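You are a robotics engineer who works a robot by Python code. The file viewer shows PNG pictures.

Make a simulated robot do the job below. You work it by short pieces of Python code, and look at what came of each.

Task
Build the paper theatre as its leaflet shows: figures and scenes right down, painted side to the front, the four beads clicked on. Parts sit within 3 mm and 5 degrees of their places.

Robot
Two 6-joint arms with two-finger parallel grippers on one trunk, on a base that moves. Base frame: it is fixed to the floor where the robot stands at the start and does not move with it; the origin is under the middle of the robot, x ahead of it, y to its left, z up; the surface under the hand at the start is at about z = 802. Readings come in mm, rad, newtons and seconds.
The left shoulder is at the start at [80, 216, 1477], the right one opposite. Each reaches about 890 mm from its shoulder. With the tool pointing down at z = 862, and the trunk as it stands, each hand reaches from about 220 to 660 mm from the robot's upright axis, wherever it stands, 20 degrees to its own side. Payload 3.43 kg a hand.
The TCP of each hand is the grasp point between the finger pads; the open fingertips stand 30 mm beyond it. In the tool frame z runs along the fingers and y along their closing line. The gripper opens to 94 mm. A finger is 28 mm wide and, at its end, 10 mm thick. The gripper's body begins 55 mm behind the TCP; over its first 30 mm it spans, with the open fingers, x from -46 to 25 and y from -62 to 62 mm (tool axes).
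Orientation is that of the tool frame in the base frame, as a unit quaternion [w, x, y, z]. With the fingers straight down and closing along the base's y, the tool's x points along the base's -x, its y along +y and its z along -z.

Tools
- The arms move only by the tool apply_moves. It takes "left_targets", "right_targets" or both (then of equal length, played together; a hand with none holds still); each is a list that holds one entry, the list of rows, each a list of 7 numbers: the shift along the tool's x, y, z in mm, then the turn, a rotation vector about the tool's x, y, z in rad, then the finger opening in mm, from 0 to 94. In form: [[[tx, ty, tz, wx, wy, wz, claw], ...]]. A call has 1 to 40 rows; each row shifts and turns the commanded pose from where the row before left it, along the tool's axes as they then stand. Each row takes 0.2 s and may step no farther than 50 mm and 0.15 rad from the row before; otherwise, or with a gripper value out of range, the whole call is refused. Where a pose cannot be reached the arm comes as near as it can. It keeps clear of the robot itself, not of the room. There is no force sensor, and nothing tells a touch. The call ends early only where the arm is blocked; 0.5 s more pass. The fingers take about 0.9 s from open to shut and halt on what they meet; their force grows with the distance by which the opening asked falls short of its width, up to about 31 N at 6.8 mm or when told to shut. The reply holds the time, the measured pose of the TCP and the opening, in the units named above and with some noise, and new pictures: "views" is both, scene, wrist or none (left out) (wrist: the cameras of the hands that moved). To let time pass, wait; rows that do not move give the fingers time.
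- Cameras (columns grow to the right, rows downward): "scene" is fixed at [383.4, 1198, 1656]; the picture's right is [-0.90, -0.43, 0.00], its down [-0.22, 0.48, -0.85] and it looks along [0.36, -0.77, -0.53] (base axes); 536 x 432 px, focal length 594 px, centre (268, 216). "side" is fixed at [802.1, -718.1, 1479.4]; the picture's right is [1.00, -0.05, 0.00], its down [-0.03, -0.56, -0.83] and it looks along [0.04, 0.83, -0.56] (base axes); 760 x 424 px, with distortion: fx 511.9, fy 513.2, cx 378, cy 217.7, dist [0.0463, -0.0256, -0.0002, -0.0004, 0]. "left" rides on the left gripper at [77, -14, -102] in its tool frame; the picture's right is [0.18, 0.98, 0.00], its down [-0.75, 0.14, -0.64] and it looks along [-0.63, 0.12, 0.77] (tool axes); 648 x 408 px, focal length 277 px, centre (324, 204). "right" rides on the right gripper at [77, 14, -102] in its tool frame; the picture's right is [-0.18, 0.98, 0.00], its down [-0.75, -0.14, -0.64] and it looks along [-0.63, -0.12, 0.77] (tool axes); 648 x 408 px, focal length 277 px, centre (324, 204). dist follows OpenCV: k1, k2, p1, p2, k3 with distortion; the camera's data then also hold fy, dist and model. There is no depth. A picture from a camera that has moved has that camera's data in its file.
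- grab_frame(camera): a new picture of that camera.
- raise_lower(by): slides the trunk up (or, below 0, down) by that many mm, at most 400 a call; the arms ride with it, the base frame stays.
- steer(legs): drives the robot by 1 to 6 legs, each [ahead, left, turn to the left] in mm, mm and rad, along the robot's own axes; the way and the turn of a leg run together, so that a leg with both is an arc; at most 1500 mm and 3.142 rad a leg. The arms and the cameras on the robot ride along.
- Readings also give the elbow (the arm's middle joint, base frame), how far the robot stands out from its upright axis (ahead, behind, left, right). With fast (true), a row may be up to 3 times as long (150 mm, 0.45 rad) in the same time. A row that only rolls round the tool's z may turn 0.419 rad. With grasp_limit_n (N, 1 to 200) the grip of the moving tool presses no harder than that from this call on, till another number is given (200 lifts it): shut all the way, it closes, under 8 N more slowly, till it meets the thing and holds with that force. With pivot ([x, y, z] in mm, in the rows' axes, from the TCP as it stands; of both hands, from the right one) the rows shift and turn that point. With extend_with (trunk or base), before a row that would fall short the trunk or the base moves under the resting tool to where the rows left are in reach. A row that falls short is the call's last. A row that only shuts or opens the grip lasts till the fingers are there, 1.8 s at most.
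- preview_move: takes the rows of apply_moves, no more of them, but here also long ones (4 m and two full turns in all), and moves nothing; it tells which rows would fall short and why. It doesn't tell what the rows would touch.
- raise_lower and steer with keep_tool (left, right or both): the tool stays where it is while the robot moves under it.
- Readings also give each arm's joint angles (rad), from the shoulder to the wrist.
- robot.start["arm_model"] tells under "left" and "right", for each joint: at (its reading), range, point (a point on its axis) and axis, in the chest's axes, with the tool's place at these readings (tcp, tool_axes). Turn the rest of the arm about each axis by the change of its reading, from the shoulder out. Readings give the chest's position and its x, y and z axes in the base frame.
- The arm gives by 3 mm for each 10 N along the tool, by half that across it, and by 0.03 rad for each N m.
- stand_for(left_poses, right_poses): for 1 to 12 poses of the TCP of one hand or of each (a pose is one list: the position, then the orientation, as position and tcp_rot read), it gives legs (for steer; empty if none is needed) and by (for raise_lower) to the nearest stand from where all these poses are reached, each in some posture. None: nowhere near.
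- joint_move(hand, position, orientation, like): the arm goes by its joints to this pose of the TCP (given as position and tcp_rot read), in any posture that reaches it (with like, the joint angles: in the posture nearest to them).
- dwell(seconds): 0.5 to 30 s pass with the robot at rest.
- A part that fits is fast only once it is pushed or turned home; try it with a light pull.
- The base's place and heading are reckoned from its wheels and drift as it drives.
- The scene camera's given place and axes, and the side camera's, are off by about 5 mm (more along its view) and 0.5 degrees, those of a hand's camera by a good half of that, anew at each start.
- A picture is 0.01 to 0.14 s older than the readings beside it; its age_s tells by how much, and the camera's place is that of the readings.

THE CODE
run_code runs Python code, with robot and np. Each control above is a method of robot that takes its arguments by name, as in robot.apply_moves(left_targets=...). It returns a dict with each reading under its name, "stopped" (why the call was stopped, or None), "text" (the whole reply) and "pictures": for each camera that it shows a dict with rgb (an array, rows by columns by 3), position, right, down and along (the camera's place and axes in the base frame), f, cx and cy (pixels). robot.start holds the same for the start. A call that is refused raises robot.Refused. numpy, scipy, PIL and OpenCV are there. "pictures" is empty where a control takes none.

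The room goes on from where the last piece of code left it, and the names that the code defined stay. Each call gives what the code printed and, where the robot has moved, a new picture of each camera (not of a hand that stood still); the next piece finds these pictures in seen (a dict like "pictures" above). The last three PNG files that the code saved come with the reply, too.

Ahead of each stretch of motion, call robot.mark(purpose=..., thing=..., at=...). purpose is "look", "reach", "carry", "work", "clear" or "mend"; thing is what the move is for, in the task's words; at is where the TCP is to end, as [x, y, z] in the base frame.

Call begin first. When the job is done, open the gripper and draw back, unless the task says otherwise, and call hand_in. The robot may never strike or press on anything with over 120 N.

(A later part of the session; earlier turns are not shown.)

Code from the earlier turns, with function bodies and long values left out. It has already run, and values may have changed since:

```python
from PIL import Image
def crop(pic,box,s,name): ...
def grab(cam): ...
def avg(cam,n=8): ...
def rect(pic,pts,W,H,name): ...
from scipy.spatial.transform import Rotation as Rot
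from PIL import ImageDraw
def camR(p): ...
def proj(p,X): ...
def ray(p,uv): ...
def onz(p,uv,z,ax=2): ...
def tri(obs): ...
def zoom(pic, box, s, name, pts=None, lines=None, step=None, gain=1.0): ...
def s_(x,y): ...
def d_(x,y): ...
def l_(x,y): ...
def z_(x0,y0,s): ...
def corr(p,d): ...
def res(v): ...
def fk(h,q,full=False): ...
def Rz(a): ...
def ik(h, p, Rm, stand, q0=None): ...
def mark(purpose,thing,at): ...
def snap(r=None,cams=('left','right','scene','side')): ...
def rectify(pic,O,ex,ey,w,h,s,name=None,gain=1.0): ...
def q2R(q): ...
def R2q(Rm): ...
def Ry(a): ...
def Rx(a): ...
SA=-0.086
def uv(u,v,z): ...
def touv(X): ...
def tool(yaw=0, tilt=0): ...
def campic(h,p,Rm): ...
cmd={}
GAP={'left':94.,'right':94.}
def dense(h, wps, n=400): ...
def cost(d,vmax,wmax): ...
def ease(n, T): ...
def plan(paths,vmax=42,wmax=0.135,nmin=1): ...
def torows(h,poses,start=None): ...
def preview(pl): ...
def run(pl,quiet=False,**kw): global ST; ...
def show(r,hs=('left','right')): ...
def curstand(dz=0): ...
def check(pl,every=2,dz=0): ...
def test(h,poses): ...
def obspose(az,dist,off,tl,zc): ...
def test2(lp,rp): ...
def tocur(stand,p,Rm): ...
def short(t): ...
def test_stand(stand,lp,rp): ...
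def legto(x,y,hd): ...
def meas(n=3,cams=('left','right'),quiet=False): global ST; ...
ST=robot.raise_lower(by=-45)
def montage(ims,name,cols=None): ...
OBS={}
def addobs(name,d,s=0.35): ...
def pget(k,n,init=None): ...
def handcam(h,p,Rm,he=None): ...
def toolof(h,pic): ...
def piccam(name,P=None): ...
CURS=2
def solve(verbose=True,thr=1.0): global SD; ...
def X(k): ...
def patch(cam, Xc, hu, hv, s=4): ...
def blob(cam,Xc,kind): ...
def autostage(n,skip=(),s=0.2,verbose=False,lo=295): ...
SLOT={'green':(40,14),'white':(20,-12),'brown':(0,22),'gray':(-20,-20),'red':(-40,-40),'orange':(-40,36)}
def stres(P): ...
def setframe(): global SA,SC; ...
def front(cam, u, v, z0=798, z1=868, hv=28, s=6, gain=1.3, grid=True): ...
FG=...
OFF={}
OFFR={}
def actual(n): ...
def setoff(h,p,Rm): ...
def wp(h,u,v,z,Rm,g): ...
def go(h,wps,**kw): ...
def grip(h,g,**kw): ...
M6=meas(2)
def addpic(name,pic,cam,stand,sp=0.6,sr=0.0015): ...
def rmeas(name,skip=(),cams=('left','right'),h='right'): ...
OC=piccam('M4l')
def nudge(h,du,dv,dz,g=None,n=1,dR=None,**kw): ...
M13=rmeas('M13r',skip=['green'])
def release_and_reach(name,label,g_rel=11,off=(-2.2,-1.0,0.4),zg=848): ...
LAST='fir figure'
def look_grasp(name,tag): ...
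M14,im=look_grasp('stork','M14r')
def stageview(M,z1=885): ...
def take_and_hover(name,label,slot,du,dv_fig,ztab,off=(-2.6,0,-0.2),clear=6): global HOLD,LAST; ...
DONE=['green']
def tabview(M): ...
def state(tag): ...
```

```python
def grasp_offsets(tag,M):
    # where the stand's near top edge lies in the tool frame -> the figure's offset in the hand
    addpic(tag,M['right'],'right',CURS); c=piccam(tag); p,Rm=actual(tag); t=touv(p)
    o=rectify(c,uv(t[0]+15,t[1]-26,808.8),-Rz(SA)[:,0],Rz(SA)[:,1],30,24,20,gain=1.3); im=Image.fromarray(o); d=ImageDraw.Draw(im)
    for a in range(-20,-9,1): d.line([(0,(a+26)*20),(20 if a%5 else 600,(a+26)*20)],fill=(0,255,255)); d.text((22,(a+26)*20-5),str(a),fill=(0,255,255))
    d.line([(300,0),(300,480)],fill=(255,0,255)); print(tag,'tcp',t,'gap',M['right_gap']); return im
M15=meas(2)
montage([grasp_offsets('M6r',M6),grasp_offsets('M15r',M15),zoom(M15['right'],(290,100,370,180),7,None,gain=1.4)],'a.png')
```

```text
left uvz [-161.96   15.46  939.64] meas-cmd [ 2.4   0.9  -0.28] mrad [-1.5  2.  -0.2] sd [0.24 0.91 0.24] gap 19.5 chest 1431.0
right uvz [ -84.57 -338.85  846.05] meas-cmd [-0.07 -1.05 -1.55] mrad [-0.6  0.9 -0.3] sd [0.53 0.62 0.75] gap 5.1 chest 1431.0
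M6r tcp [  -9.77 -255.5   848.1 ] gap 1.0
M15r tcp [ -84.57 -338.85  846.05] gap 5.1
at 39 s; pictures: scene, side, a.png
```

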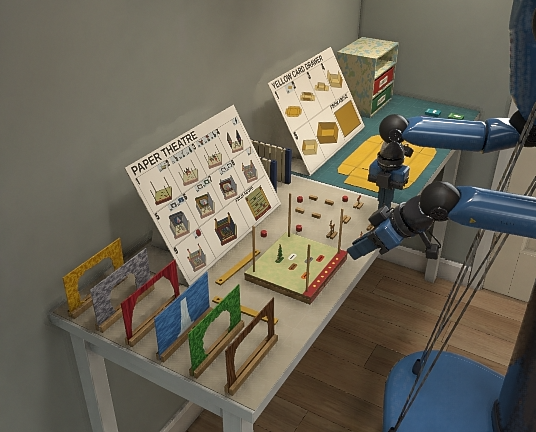

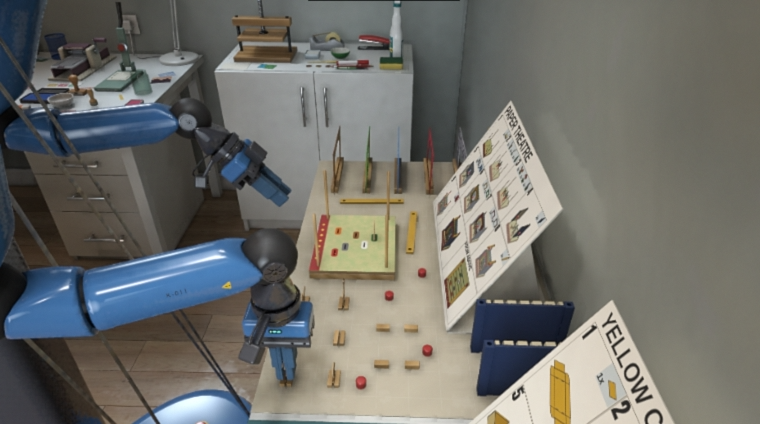

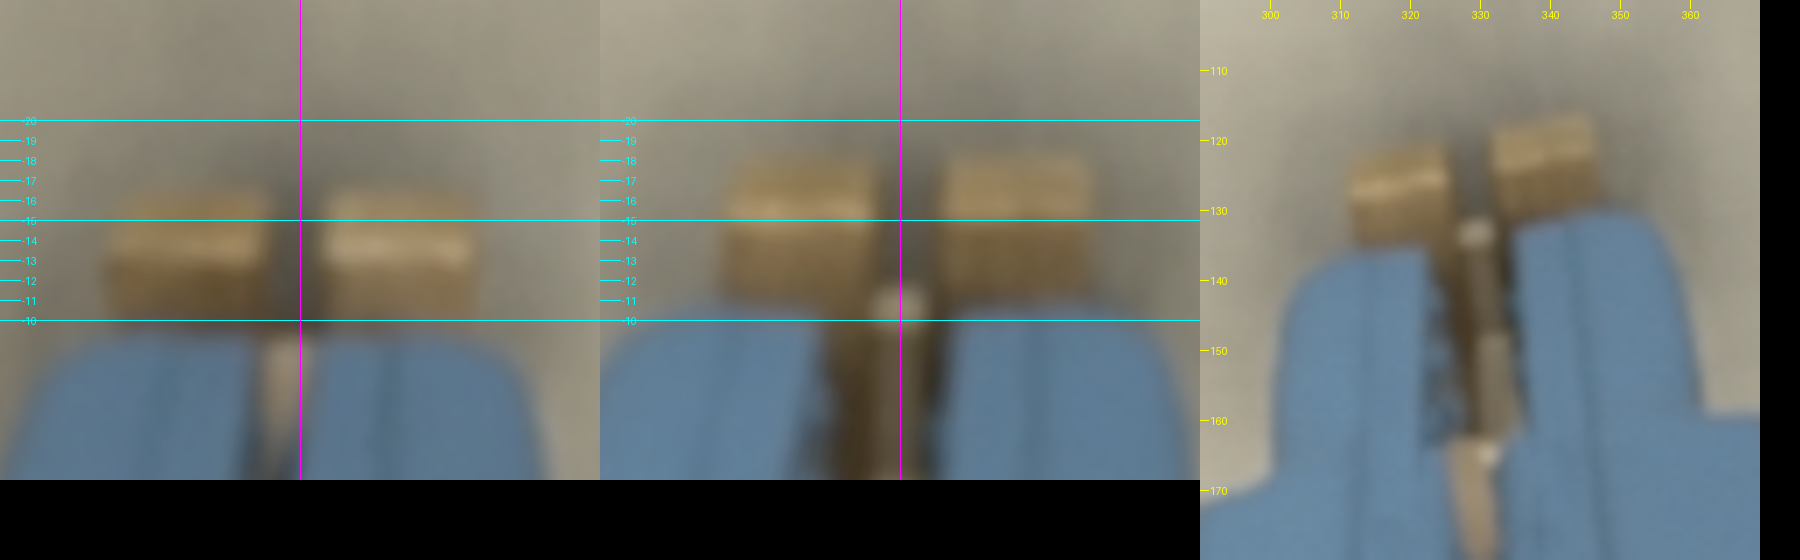

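```python
hc=handcam('right',np.zeros(3),np.eye(3))
for x in [13.6,12,11]: print('rib start',onz(hc,(329,162.8),x,0))
Xs,e=tri([(piccam('S'),np.array(s_(1220,80))),(piccam('D'),np.array(d_(74,1003)))]); print('stork top',touv(Xs),e)
c=piccam('M14r'); p,Rm=actual('M14r')
for nm,px in [('beak',(331.6,161.5)),('head far',(336,189))]:
    d=ray(c,px); print(nm,[touv(c['position']+d*(z-c['position'][2])/d[2]) for z in (848,852,856,860)])
print('rabbit top',touv(tri([(piccam('M4r'),np.array(z_(220,20,6)(1310,495))),(piccam('D'),np.array(d_(128,787)))])[0]))
```

```text
rib start [13.6  -0.21  3.24]
rib start [12.   -0.45  5.88]
rib start [11.   -0.6   7.54]
stork top [ -82.96 -348.91  856.46] [1.03 0.58]
beak [array([ -85.41, -355.54,  848.  ]), array([ -85.73, -357.93,  852.  ]), array([ -86.05, -360.33,  856.  ]), array([ -86.37, -362.72,  860.  ])]
head far [array([ -84.98, -341.69,  848.  ]), array([ -85.32, -344.67,  852.  ]), array([ -85.66, -347.64,  856.  ]), array([ -86.  , -350.61,  860.  ])]
rabbit top [ -80.95 -257.73  856.06]
at 39 s; pictures: none, as the robot has not moved
```

```python
mark('mend','stork figure',uv(*FG['stork'],862))
p,Rm=cmd['right']; p2=p+Rz(SA)@[-0.3,-1.5,14.5]
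run({'right':[(p,Rm,12),((p+p2)/2,Rm,12),(p2,Rm,12),(p2,Rm,0)]})
M16=meas(2)
montage([grasp_offsets('M16r',M16),zoom(M16['right'],(290,100,370,180),7,None,gain=1.4)],'a.png')
```

```text
right t 41.7 uvz [ -85.05 -339.41  861.5 ] meas-cmd [-0.25 -0.11 -0.6 ] mrad [-0.  3. -2.] gap 1.2 q [-0.06 -0.35  0.    2.   -0.   -1.65 -1.18] chest 1431.0
left uvz [-161.96   15.46  939.64] meas-cmd [ 2.4   0.9  -0.28] mrad [-1.5  2.  -0.2] sd [0.24 0.91 0.24] gap 19.5 chest 1431.0
right uvz [ -84.62 -340.31  860.84] meas-cmd [ 0.18 -1.01 -1.26] mrad [-0.7  1.2 -1.4] sd [0.24 1.03 0.66] gap 1.2 chest 1431.0
M16r tcp [ -84.62 -340.31  860.84] gap 1.2
at 43 s; pictures: scene, right, side, a.png
```

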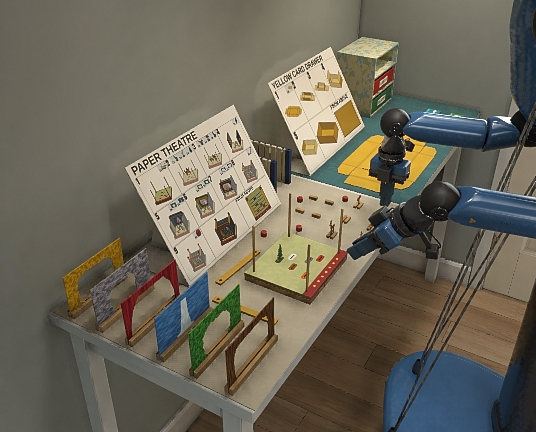

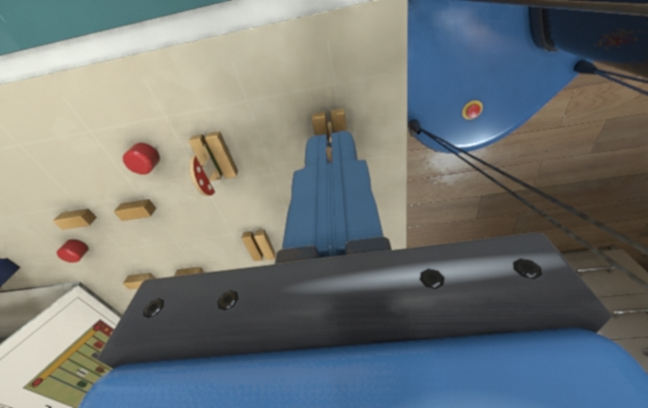

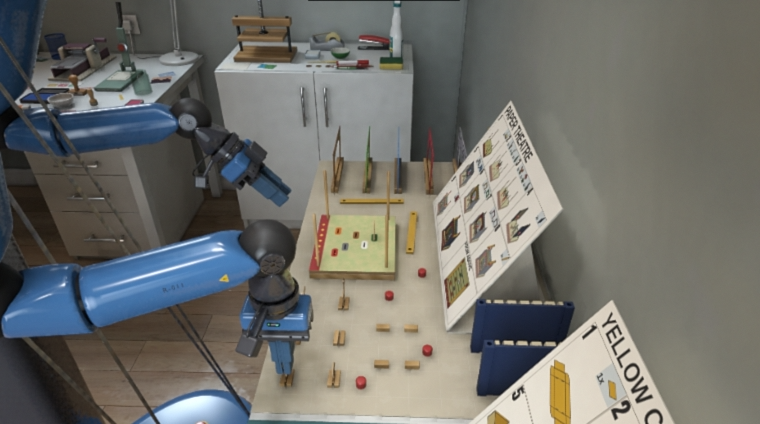

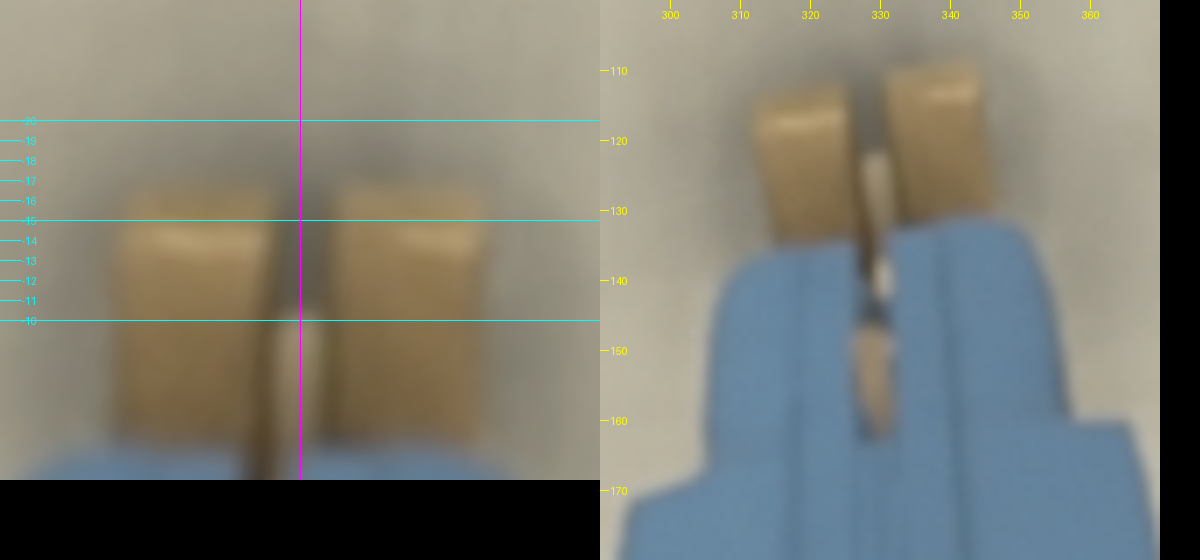

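```python
def carry_fig(label,slot,dv_fig,ztab,off=(-2.6,0,-0.2),clear=6):
    global LAST,HOLD
    LAST=label; p,Rm=cmd['right']; e=ztab-45
    su,sv=SLOT[slot]; zh=824+ztab+clear; HOLD=dict(slot=slot,dv=dv_fig,zt=ztab)
    mark('carry',label,uv(su,sv,824+ztab-8))
    p0=touv(p); OFF['right']=Rz(SA)@np.array(off); OFFR['right']=Rot.from_rotvec(Rz(SA)@[0.002,0.001,0.001]).as_matrix()
    um=float(np.clip((p0[0]+su)/2,-5,5)); sv=sv-dv_fig
    pl=plan({'right':[(uv(p0[0],p0[1],p0[2]+22),Rm,0),(uv(p0[0],p0[1]+18,912+e),Rm,0),wp('right',um,-95,928+e,tool(90),0),wp('right',su,sv-12,922+e,tool(90),0),wp('right',su,sv,898+e,tool(90),0),wp('right',su,sv,zh+4,tool(90),0)]},vmax=32)
    pl['right']+=[wp('right',su,sv,zh+1.5,tool(90),0),wp('right',su,sv,zh,tool(90),0)]
    run(pl)
carry_fig('stork figure','white',0.7,57.8)
M17=state('M17r')
front(dict(OC,rgb=M17['left']['rgb']),18.7,-12,z0=815,z1=895,hv=35,s=10).save('b.png')
for cam,P0 in [('scene','S'),('side','D')]:
    c=dict(piccam(P0),rgb=grab(cam)['rgb'])
    for k in ['slot_red']:
        b=blob(c,X(k),'ring'); print(cam,k,b[0]-OBS[(P0,k)][0],b[1])
```

```text
right t 46.4 uvz [ 21.79 -13.46 885.8 ] meas-cmd [-0.81 -0.76 -2.2 ] mrad [ 1. -0.  2.] gap 1.2 q [-0.58  0.5   0.    1.06 -0.   -1.56 -0.66] chest 1431.0
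M17r 9 feat, rms px 0.09 read [ 22.35 -13.44 886.49] gap 1.2
 actual [ 21.68 -13.66 886.44] tab [ 21.72 -13.69 841.44] off [-0.92 -0.96 -1.56] rot vs stage mrad [-0.63 -0.85 -0.4 ]
 tab error [ 1.73 -1.    4.94]
scene slot_red [ 0.02 -0.  ] 329.4315205942073
side slot_red [-0.02  0.  ] 303.7093988334538
at 47 s; pictures: scene, right, side, a.png, b.png
```

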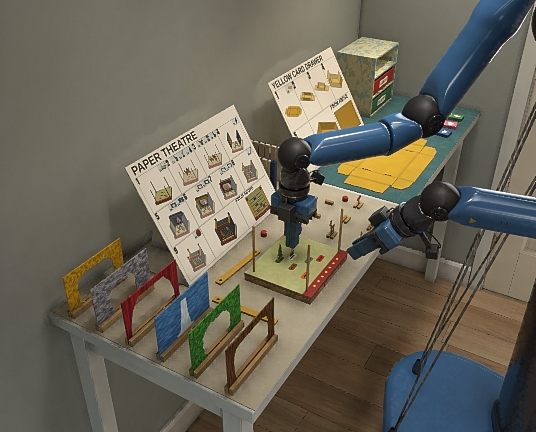

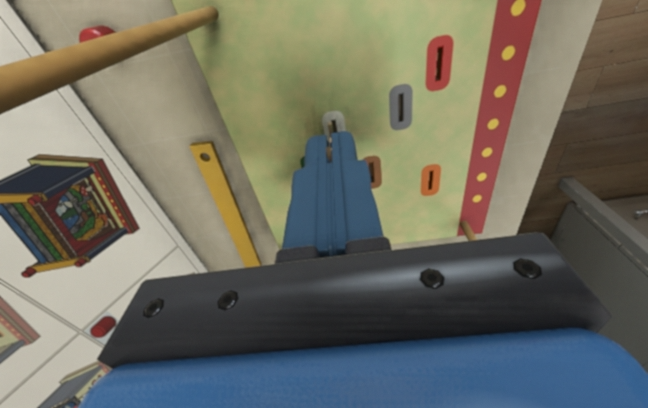

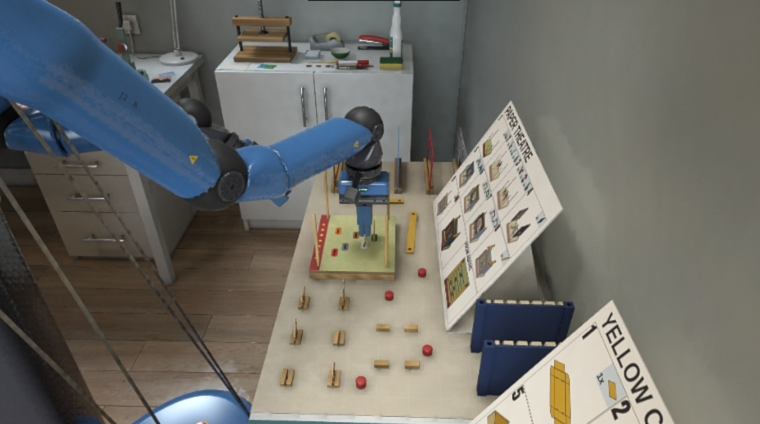

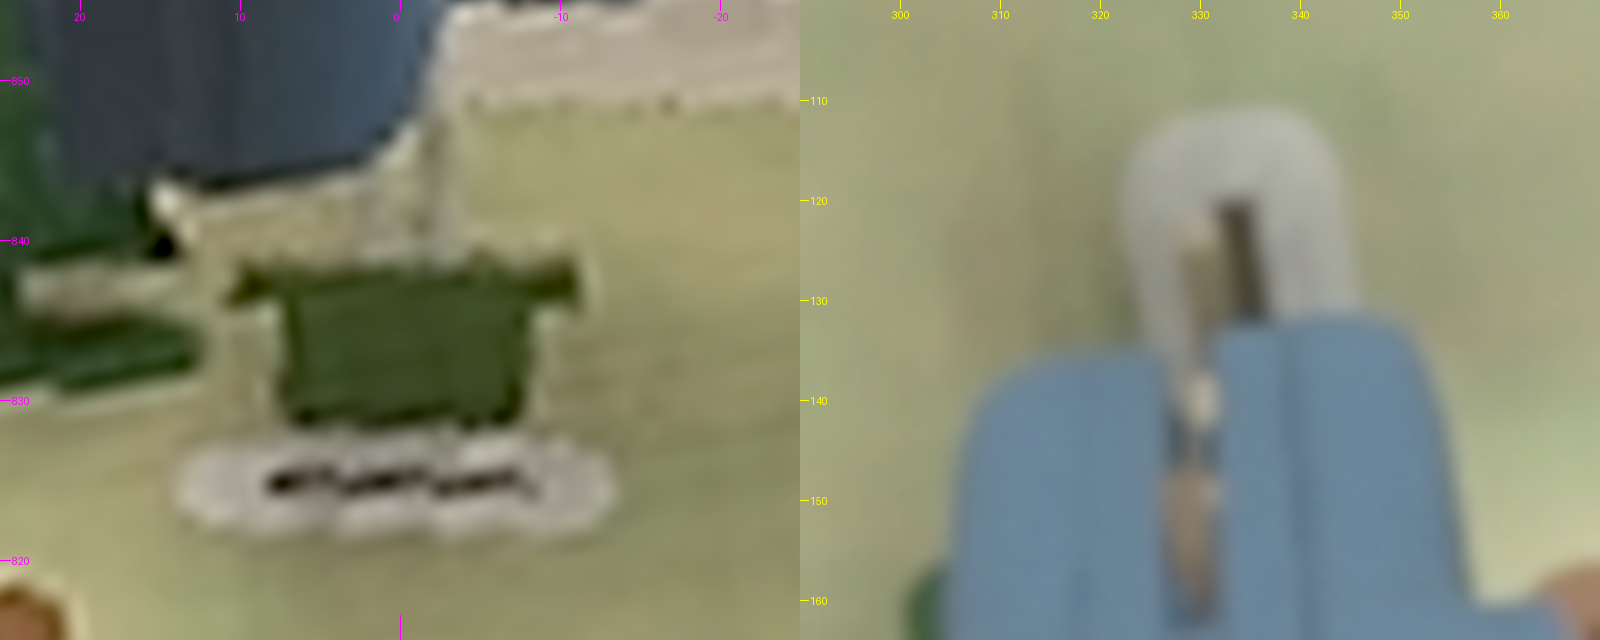

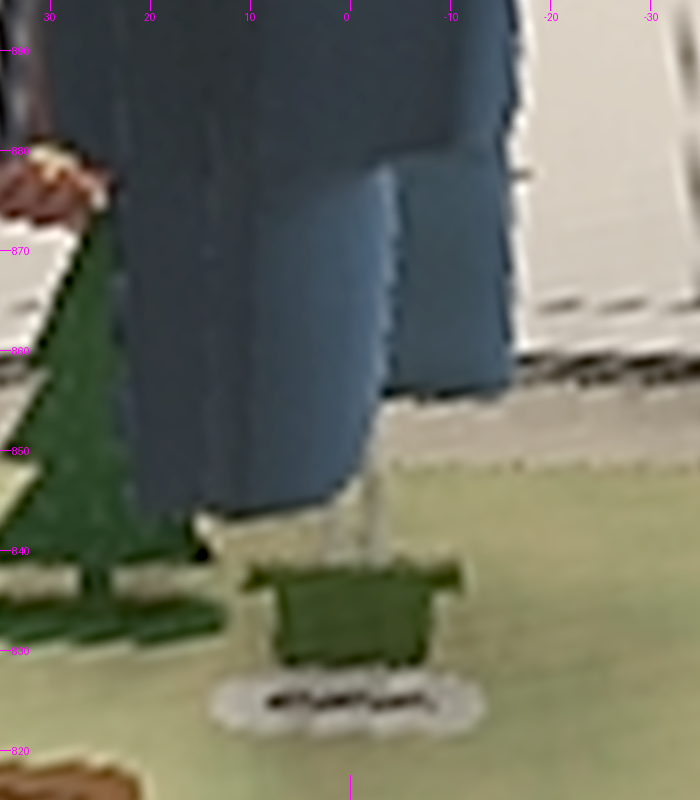

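```python
def rel(h,steps,g=None,**kw):
    p,Rm=cmd[h]; g=GAP[h] if g is None else g; out=[]
    for s in steps:
        p=p+Rz(SA)@np.array(s[:3],float); out.append((p,Rm,s[3] if len(s)>3 else g))
    return run({h:out},**kw)
def slide_in(eu,ev,ez):
    rel('right',[(0.3-eu,-ev,1.2-ez),(0,0,-2.2),(-1.1,0,-.3),(-1.0,0,-.1)])
slide_in(1.73,-0.6,4.7)
M18=state('M18r')
```

```text
right t 48.4 uvz [ 19.39 -12.48 883.3 ] meas-cmd [ 0.32 -0.38  1.4 ] mrad [-1. -2. -1.] gap 1.2 q [-0.59  0.5   0.    1.05 -0.   -1.55 -0.65] chest 1431.3
M18r 8 feat, rms px 0.02 read [ 19.33 -12.2  882.65] gap 1.2
 actual [ 19.12 -12.91 882.15] tab [ 19.35 -12.97 837.15] off [ 0.05 -0.81  0.25] rot vs stage mrad [-1.24 -5.08 -0.65]
 tab error [-0.59 -0.28  0.65]
at 49 s; pictures: scene, right, side, a.png
```

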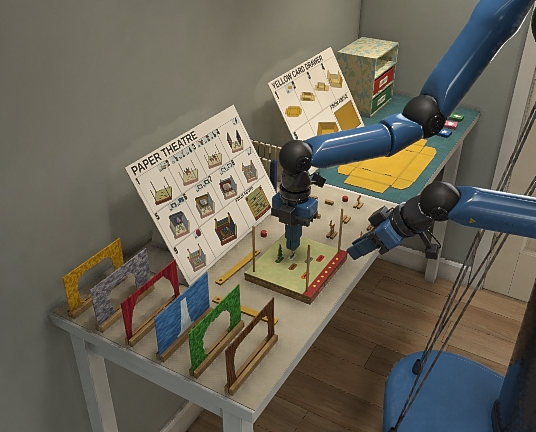

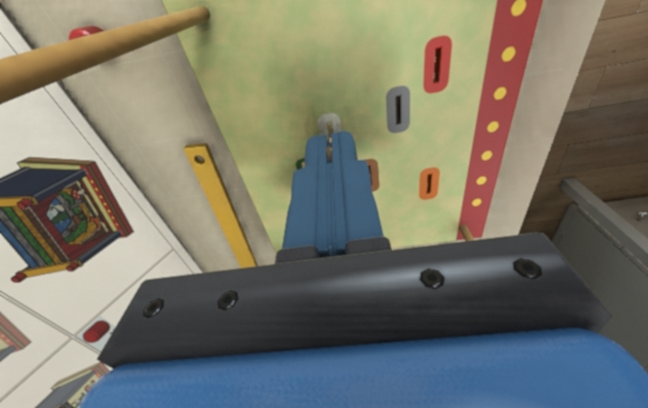

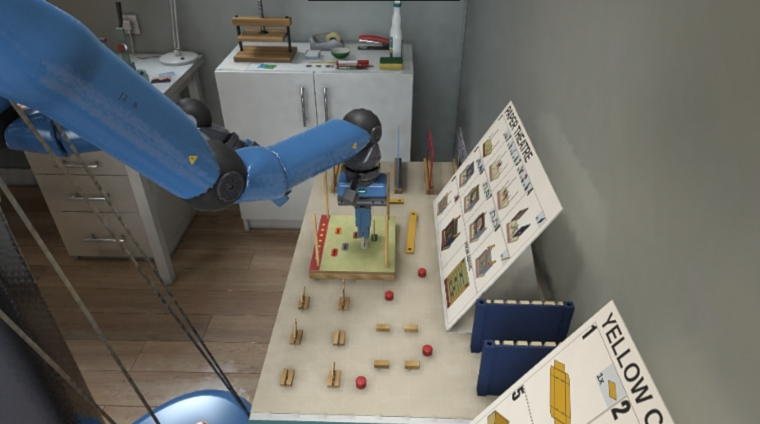

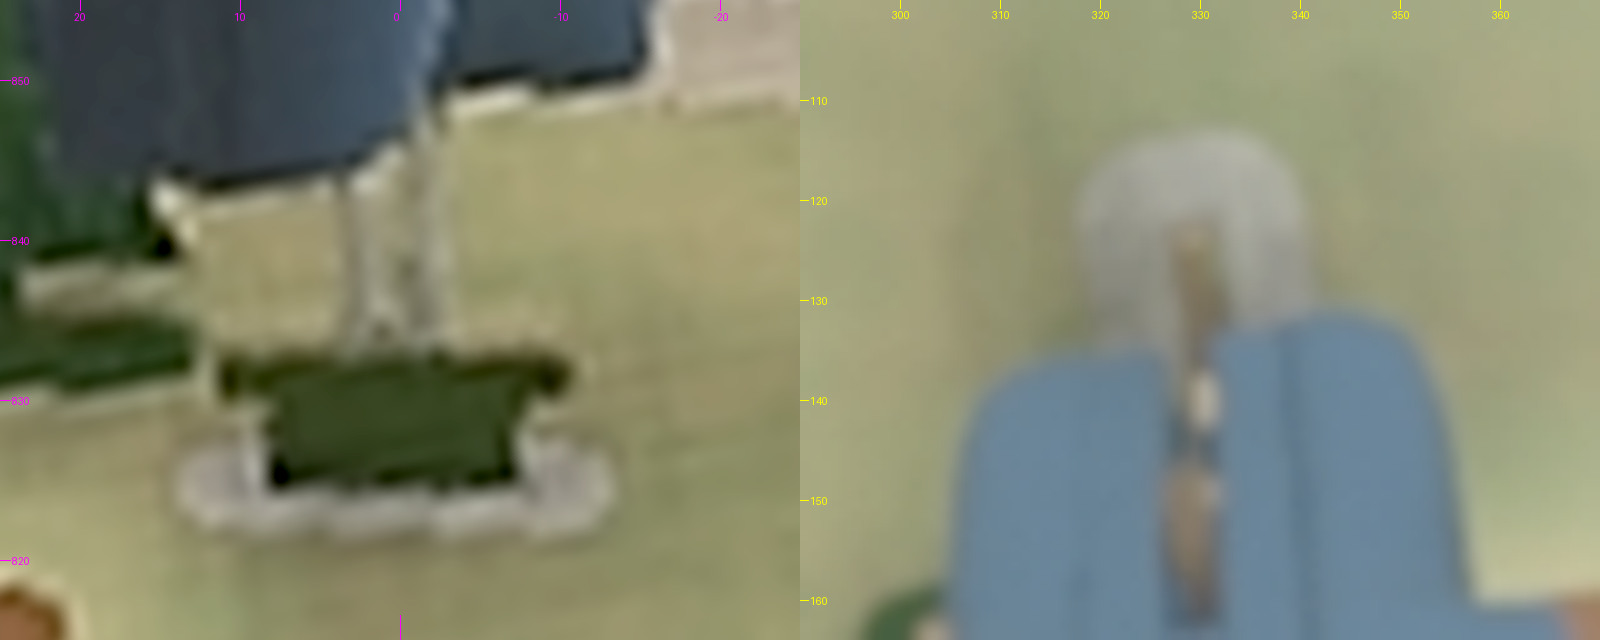

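```python
mark('work','stork figure',uv(20,-12.7,875.5))
rel('right',[(1.0,0,-3),(0.3,0,-3.5),(0,0,-3)])
M19=state('M19r')
```

```text
right t 50.2 uvz [ 19.2 -12.6 875.4] meas-cmd [-1.17 -0.5   3.  ] mrad [ 2. -7. -1.] gap 1.2 q [-0.59  0.5   0.    1.03 -0.01 -1.52 -0.65] chest 1431.5
M19r 8 feat, rms px 0.03 read [ 19.23 -12.54 875.16] gap 1.2
 actual [ 19.14 -13.01 876.07] tab [ 19.37 -13.   831.07] off [-1.23 -0.91  3.67] rot vs stage mrad [ 0.41 -5.26 -0.84]
 tab error [-0.56 -0.29 -5.43]
at 51 s; pictures: scene, right, side, a.png
```

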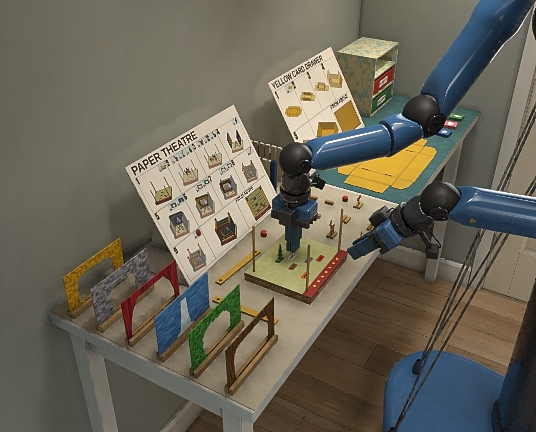

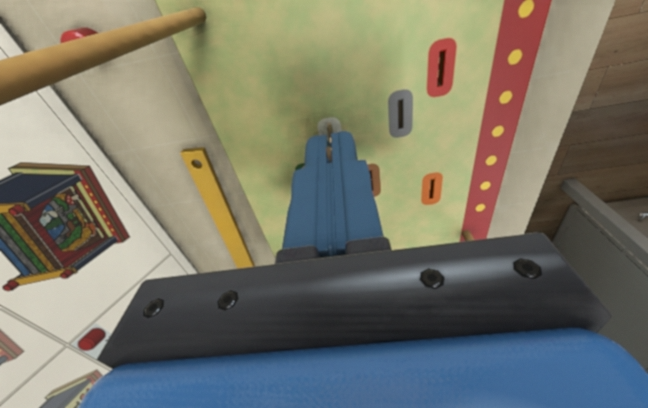

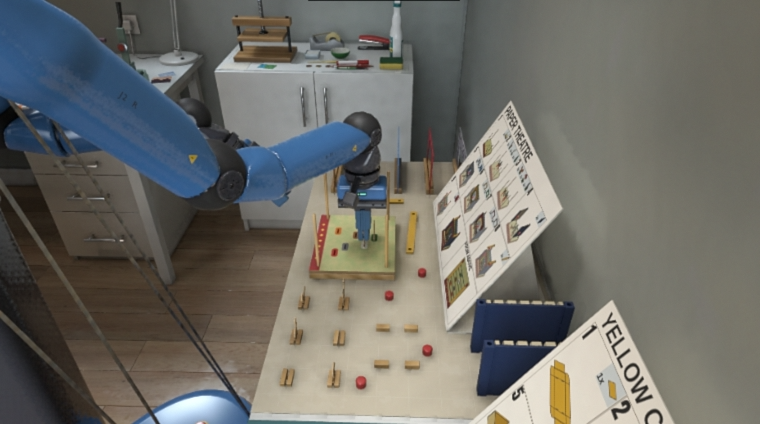

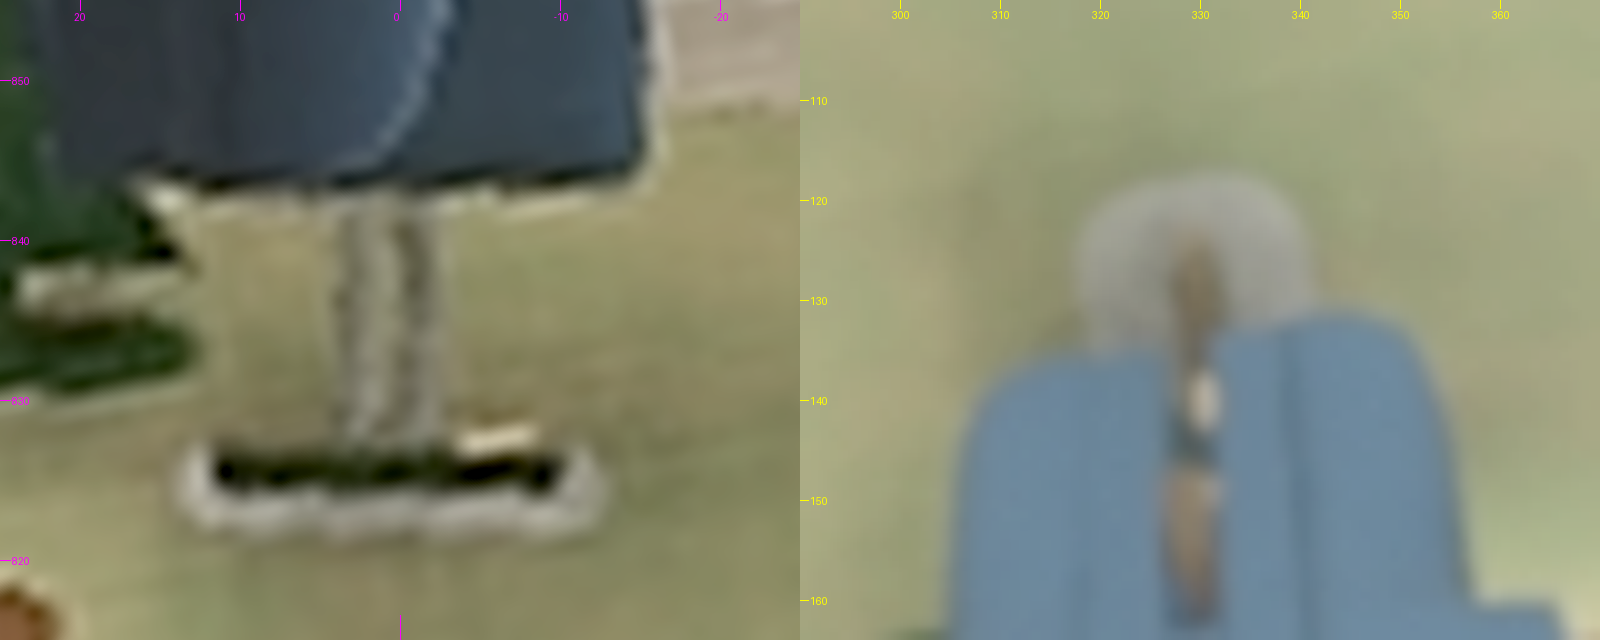

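```python
def release_and_reach(name,label,g_rel=11,off=(-1.0,-1.0,-0.8),zg=848,dv=0):
    p0=touv(cmd['right'][0]); Rm=cmd['right'][1]; DONE.append(HOLD['slot'])
    mark('clear',LAST,uv(p0[0],p0[1],915))
    run({'right':[(cmd['right'][0]+[0,0,2.5],Rm,GAP['right']),(cmd['right'][0]+[0,0,2.5],Rm,g_rel)]},quiet=True)
    OFF['right']=Rz(SA)@np.array(off); OFFR['right']=Rot.from_rotvec(Rz(SA)@[0.0,0.0015,0]).as_matrix()
    u,v=FG[name]; v=v+dv; mark('reach',label,uv(u,v,zg))
    um=float(np.clip((p0[0]+u)/2,-5,5))
    w=[(uv(p0[0],p0[1],903),Rm,g_rel),(uv(p0[0],p0[1]-18,922),Rm,12),wp('right',um,-90,930,tool(90),14)]
    if v<-200 or abs(u-um)>30: w.append(wp('right',u,v+18,918,tool(90),16))
    go('right',w+[wp('right',u,v,898,tool(90),16),wp('right',u,v,zg,tool(90),16)],vmax=34)
release_and_reach('deer','deer figure',zg=862.5,dv=3)
M20,im=look_grasp('deer','M20r')
montage([im,stageview(M20)],'a.png'); grasp_offsets('M20r',M20).save('b.png')
```

```text
right t 54.7 uvz [  -8.58 -165.65  864.5 ] meas-cmd [1.12 0.15 1.2 ] mrad [1. 3. 1.] gap 16.1 q [-0.4   0.09  0.    1.58  0.   -1.67 -0.83] chest 1432.4
read [  -8.79 -165.81  863.72]
M20r tcp [  -8.79 -165.81  863.72] gap 16.1
at 56 s; pictures: scene, right, side, a.png, b.png
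```

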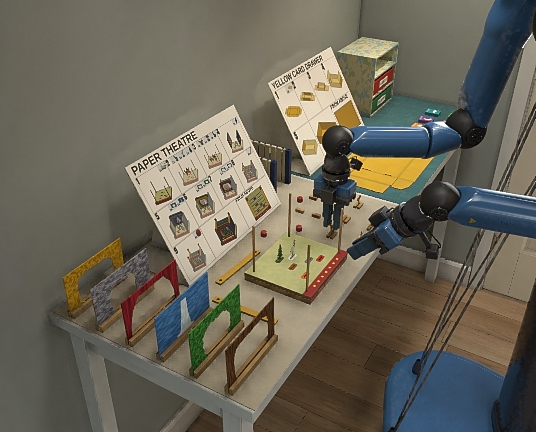

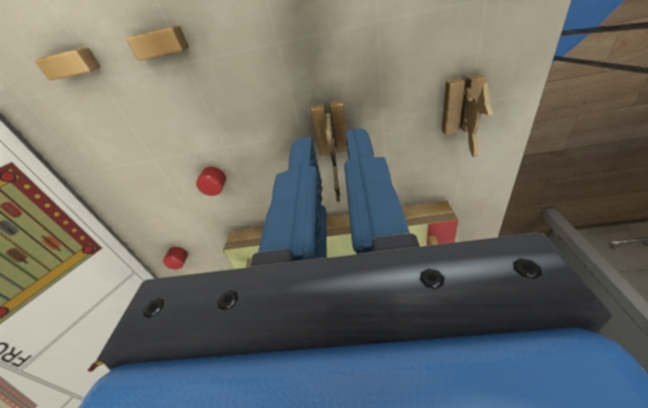

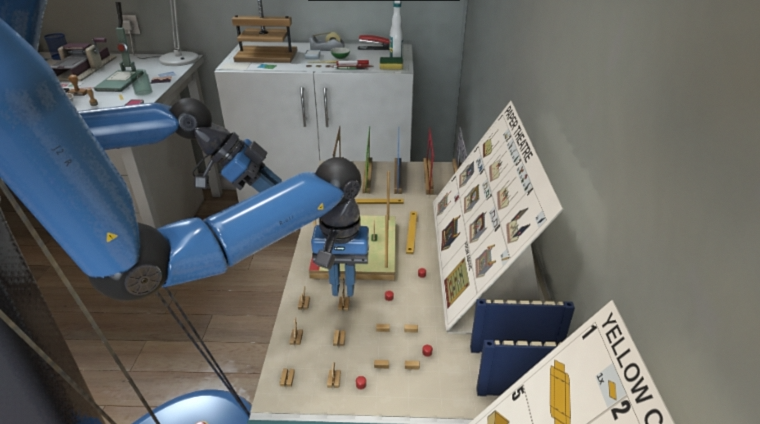

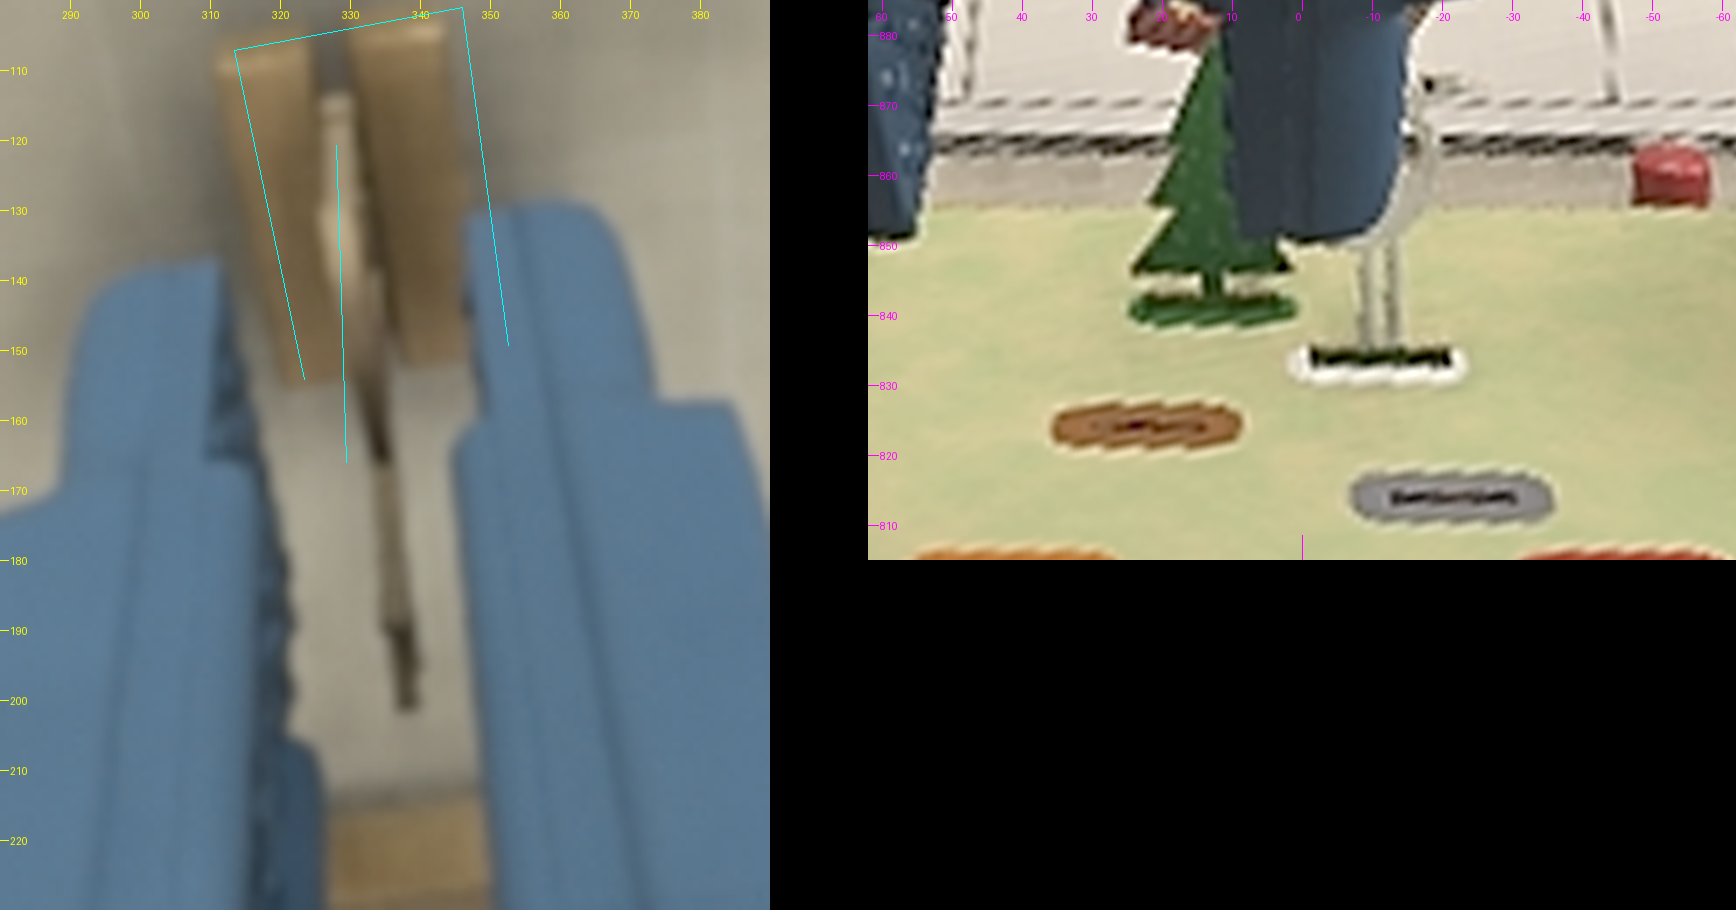

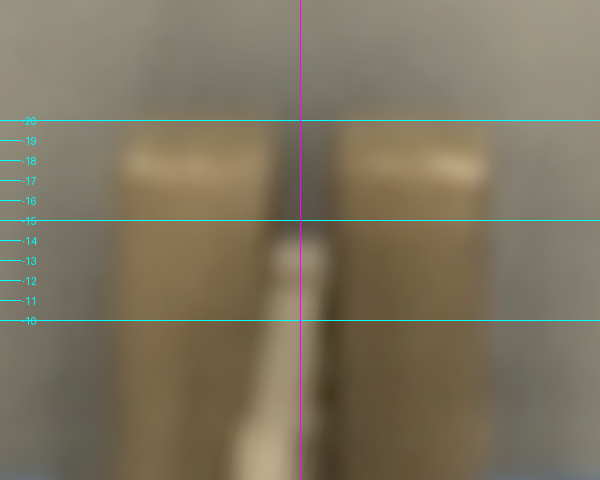

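```python
def close_on(du=0,dv=0,dz=0,lo=.4,hi=2.0):
    p,Rm=cmd['right']; p=p+Rz(SA)@[du,dv,dz]
    run({'right':([(p,Rm,8)] if abs(du)+abs(dv)+abs(dz)>0 else [])+[(p,Rm,0)]})
    return lo<ST['right_finger_gap']<hi
if close_on(-0.2,0,-1.2):
    carry_fig('deer figure','brown',-3.0,60,off=(-0.8,-0.6,-0.3))
    M21=state('M21r')
```

```text
right t 57.0 uvz [  -9.65 -167.15  862.4 ] meas-cmd [ 0.25 -1.35  0.3 ] mrad [-3. -1. -2.] gap 0.8 q [-0.41  0.09  0.    1.58 -0.   -1.67 -0.83] chest 1431.1
right t 59.8 uvz [ -1.88  26.01 891.6 ] meas-cmd [-2.68  0.41  1.3 ] mrad [5. 1. 2.] gap 0.8 q [-0.66  0.56  0.    0.97  0.   -1.53 -0.58] chest 1431.2
M21r 4 feat, rms px 0.03 read [ -1.65  27.2  891.43] gap 0.8
 actual [ -2.52  26.01 891.3 ] tab [ -2.61  26.02 846.3 ] off [-3.32  0.41  1.  ] rot vs stage mrad [0.11 1.81 0.73]
 tab error [-2.63  1.02  7.6 ]
at 61 s; pictures: scene, right, side, a.png
```

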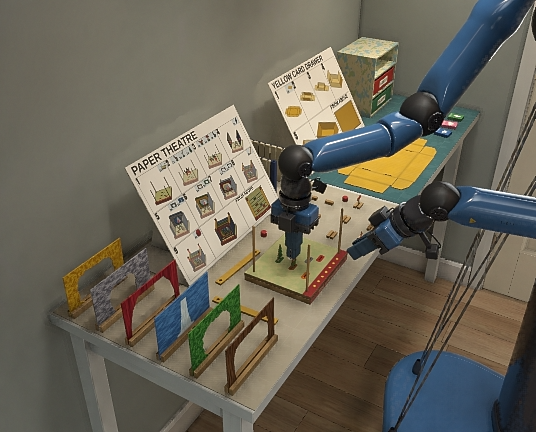

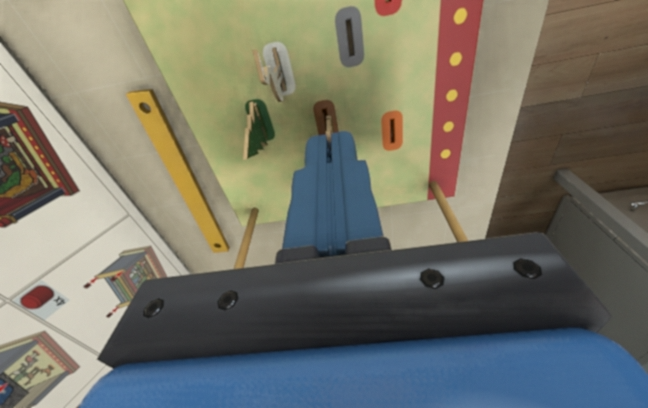

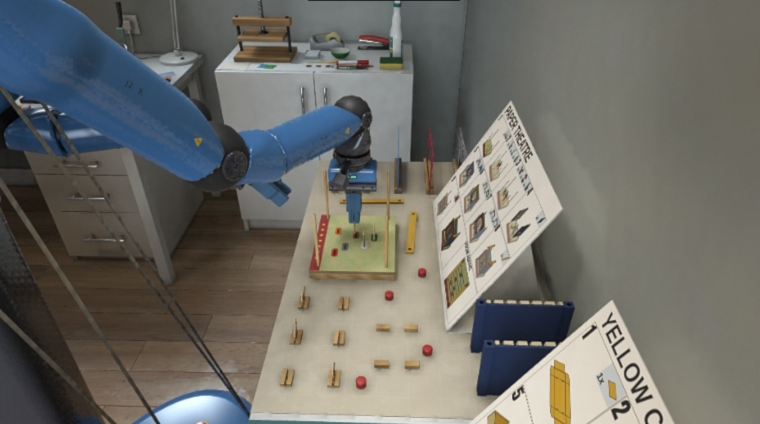

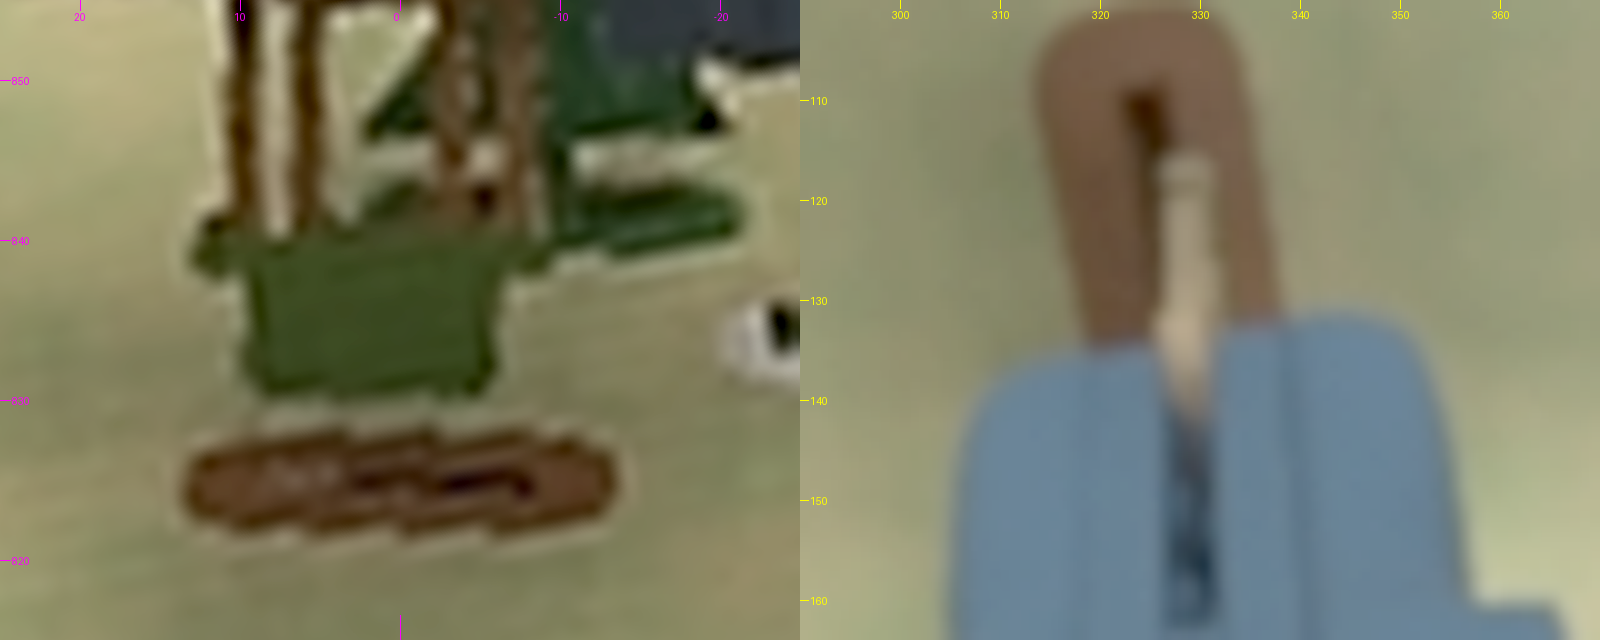

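```python
def slide_in(eu,ev,ez):
    s=1 if eu>-0.2 else -1; HOLD['s']=s
    rel('right',[(-0.2+s*0.8-eu,-ev,1.2-ez),(0,0,-2.3),(-1.2*s,0,-.3),(-1.2*s,0,-.1)])
slide_in(-2.6,1.5,7.0)
M22=state('M22r')
```

```text
right t 62.0 uvz [  1.44  24.81 880.6 ] meas-cmd [-3.36  0.71 -1.2 ] mrad [ 2.  9. -1.] gap 0.8 q [-0.65  0.58  0.    0.91  0.01 -1.49 -0.59] chest 1430.9
M22r 5 feat, rms px 0.03 read [  1.66  24.37 879.83] gap 0.8
 actual [  1.09  24.32 880.7 ] tab [  0.71  24.29 835.7 ] off [-3.71  0.22 -1.1 ] rot vs stage mrad [-0.76  8.48 -1.58]
 tab error [ 0.58 -0.72 -3.  ]
at 63 s; pictures: scene, right, side, a.png
```

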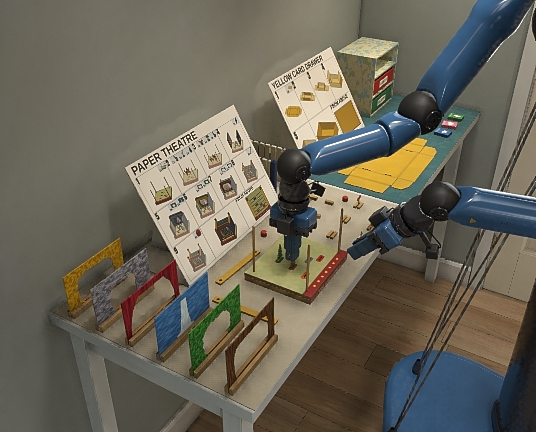

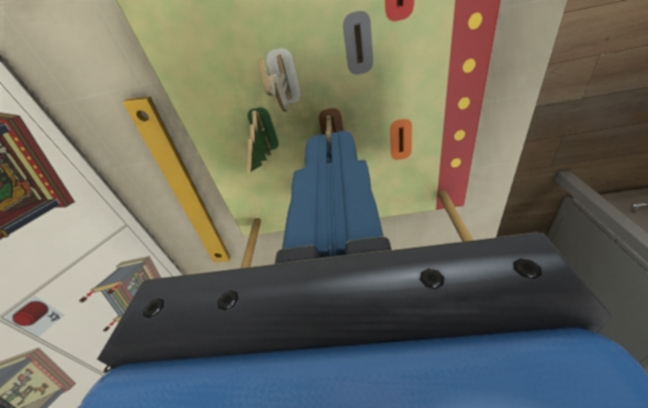

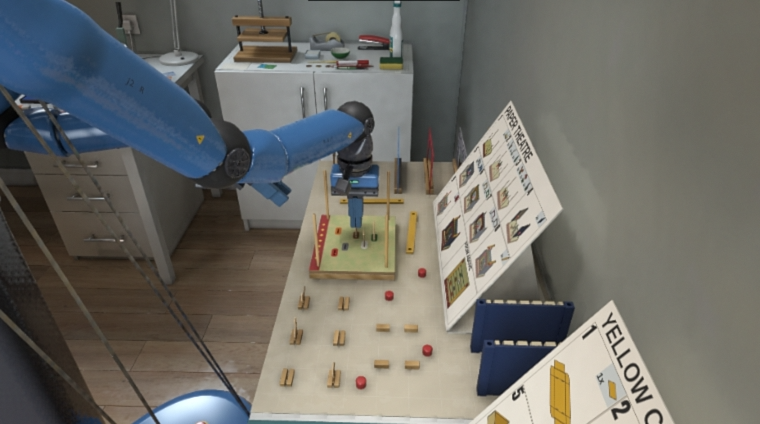

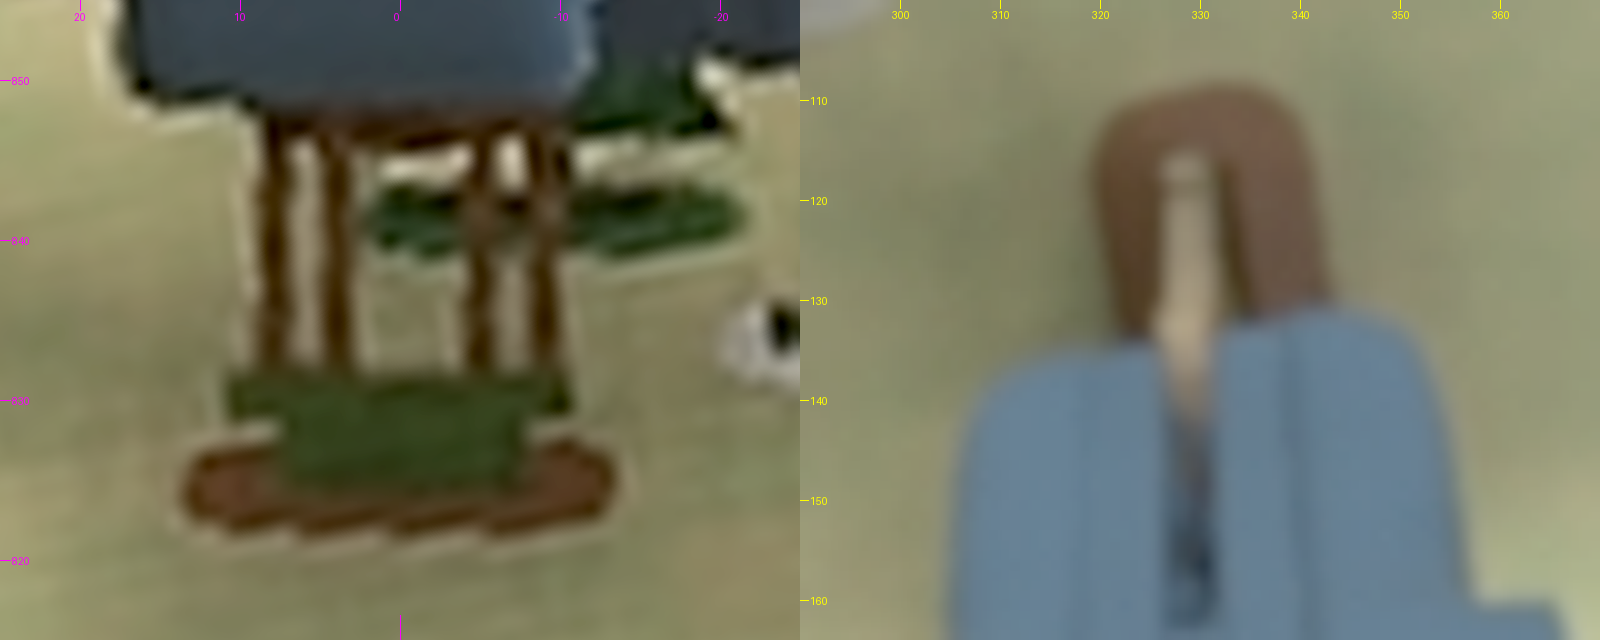

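```python
def push_home(ez,du):
    su,sv=SLOT[HOLD['slot']]; mark('work',LAST,uv(su,sv-HOLD['dv'],816+HOLD['zt']))
    d=-(7.8+ez)-3.5
    rel('right',[(du*.8,0,d*.35),(du*.2,0,d*.35),(0,0,d*.3)])
push_home(-3.0,-1.8)
M23=state('M23r')
```

```text
right t 63.9 uvz [  0.21  22.99 876.1 ] meas-cmd [-2.79 -1.11  2.6 ] mrad [ 5.  4. -1.] gap 0.8 q [-0.65  0.58  0.    0.89  0.   -1.47 -0.58] chest 1431.1
M23r 5 feat, rms px 0.02 read [  1.1   23.82 876.91] gap 0.8
 actual [  0.78  23.9  876.83] tab [  0.58  23.99 831.84] off [-2.22 -0.2   3.33] rot vs stage mrad [ 2.05  4.35 -0.47]
 tab error [ 0.52 -0.98 -6.86]
at 65 s; pictures: scene, right, side, a.png
```

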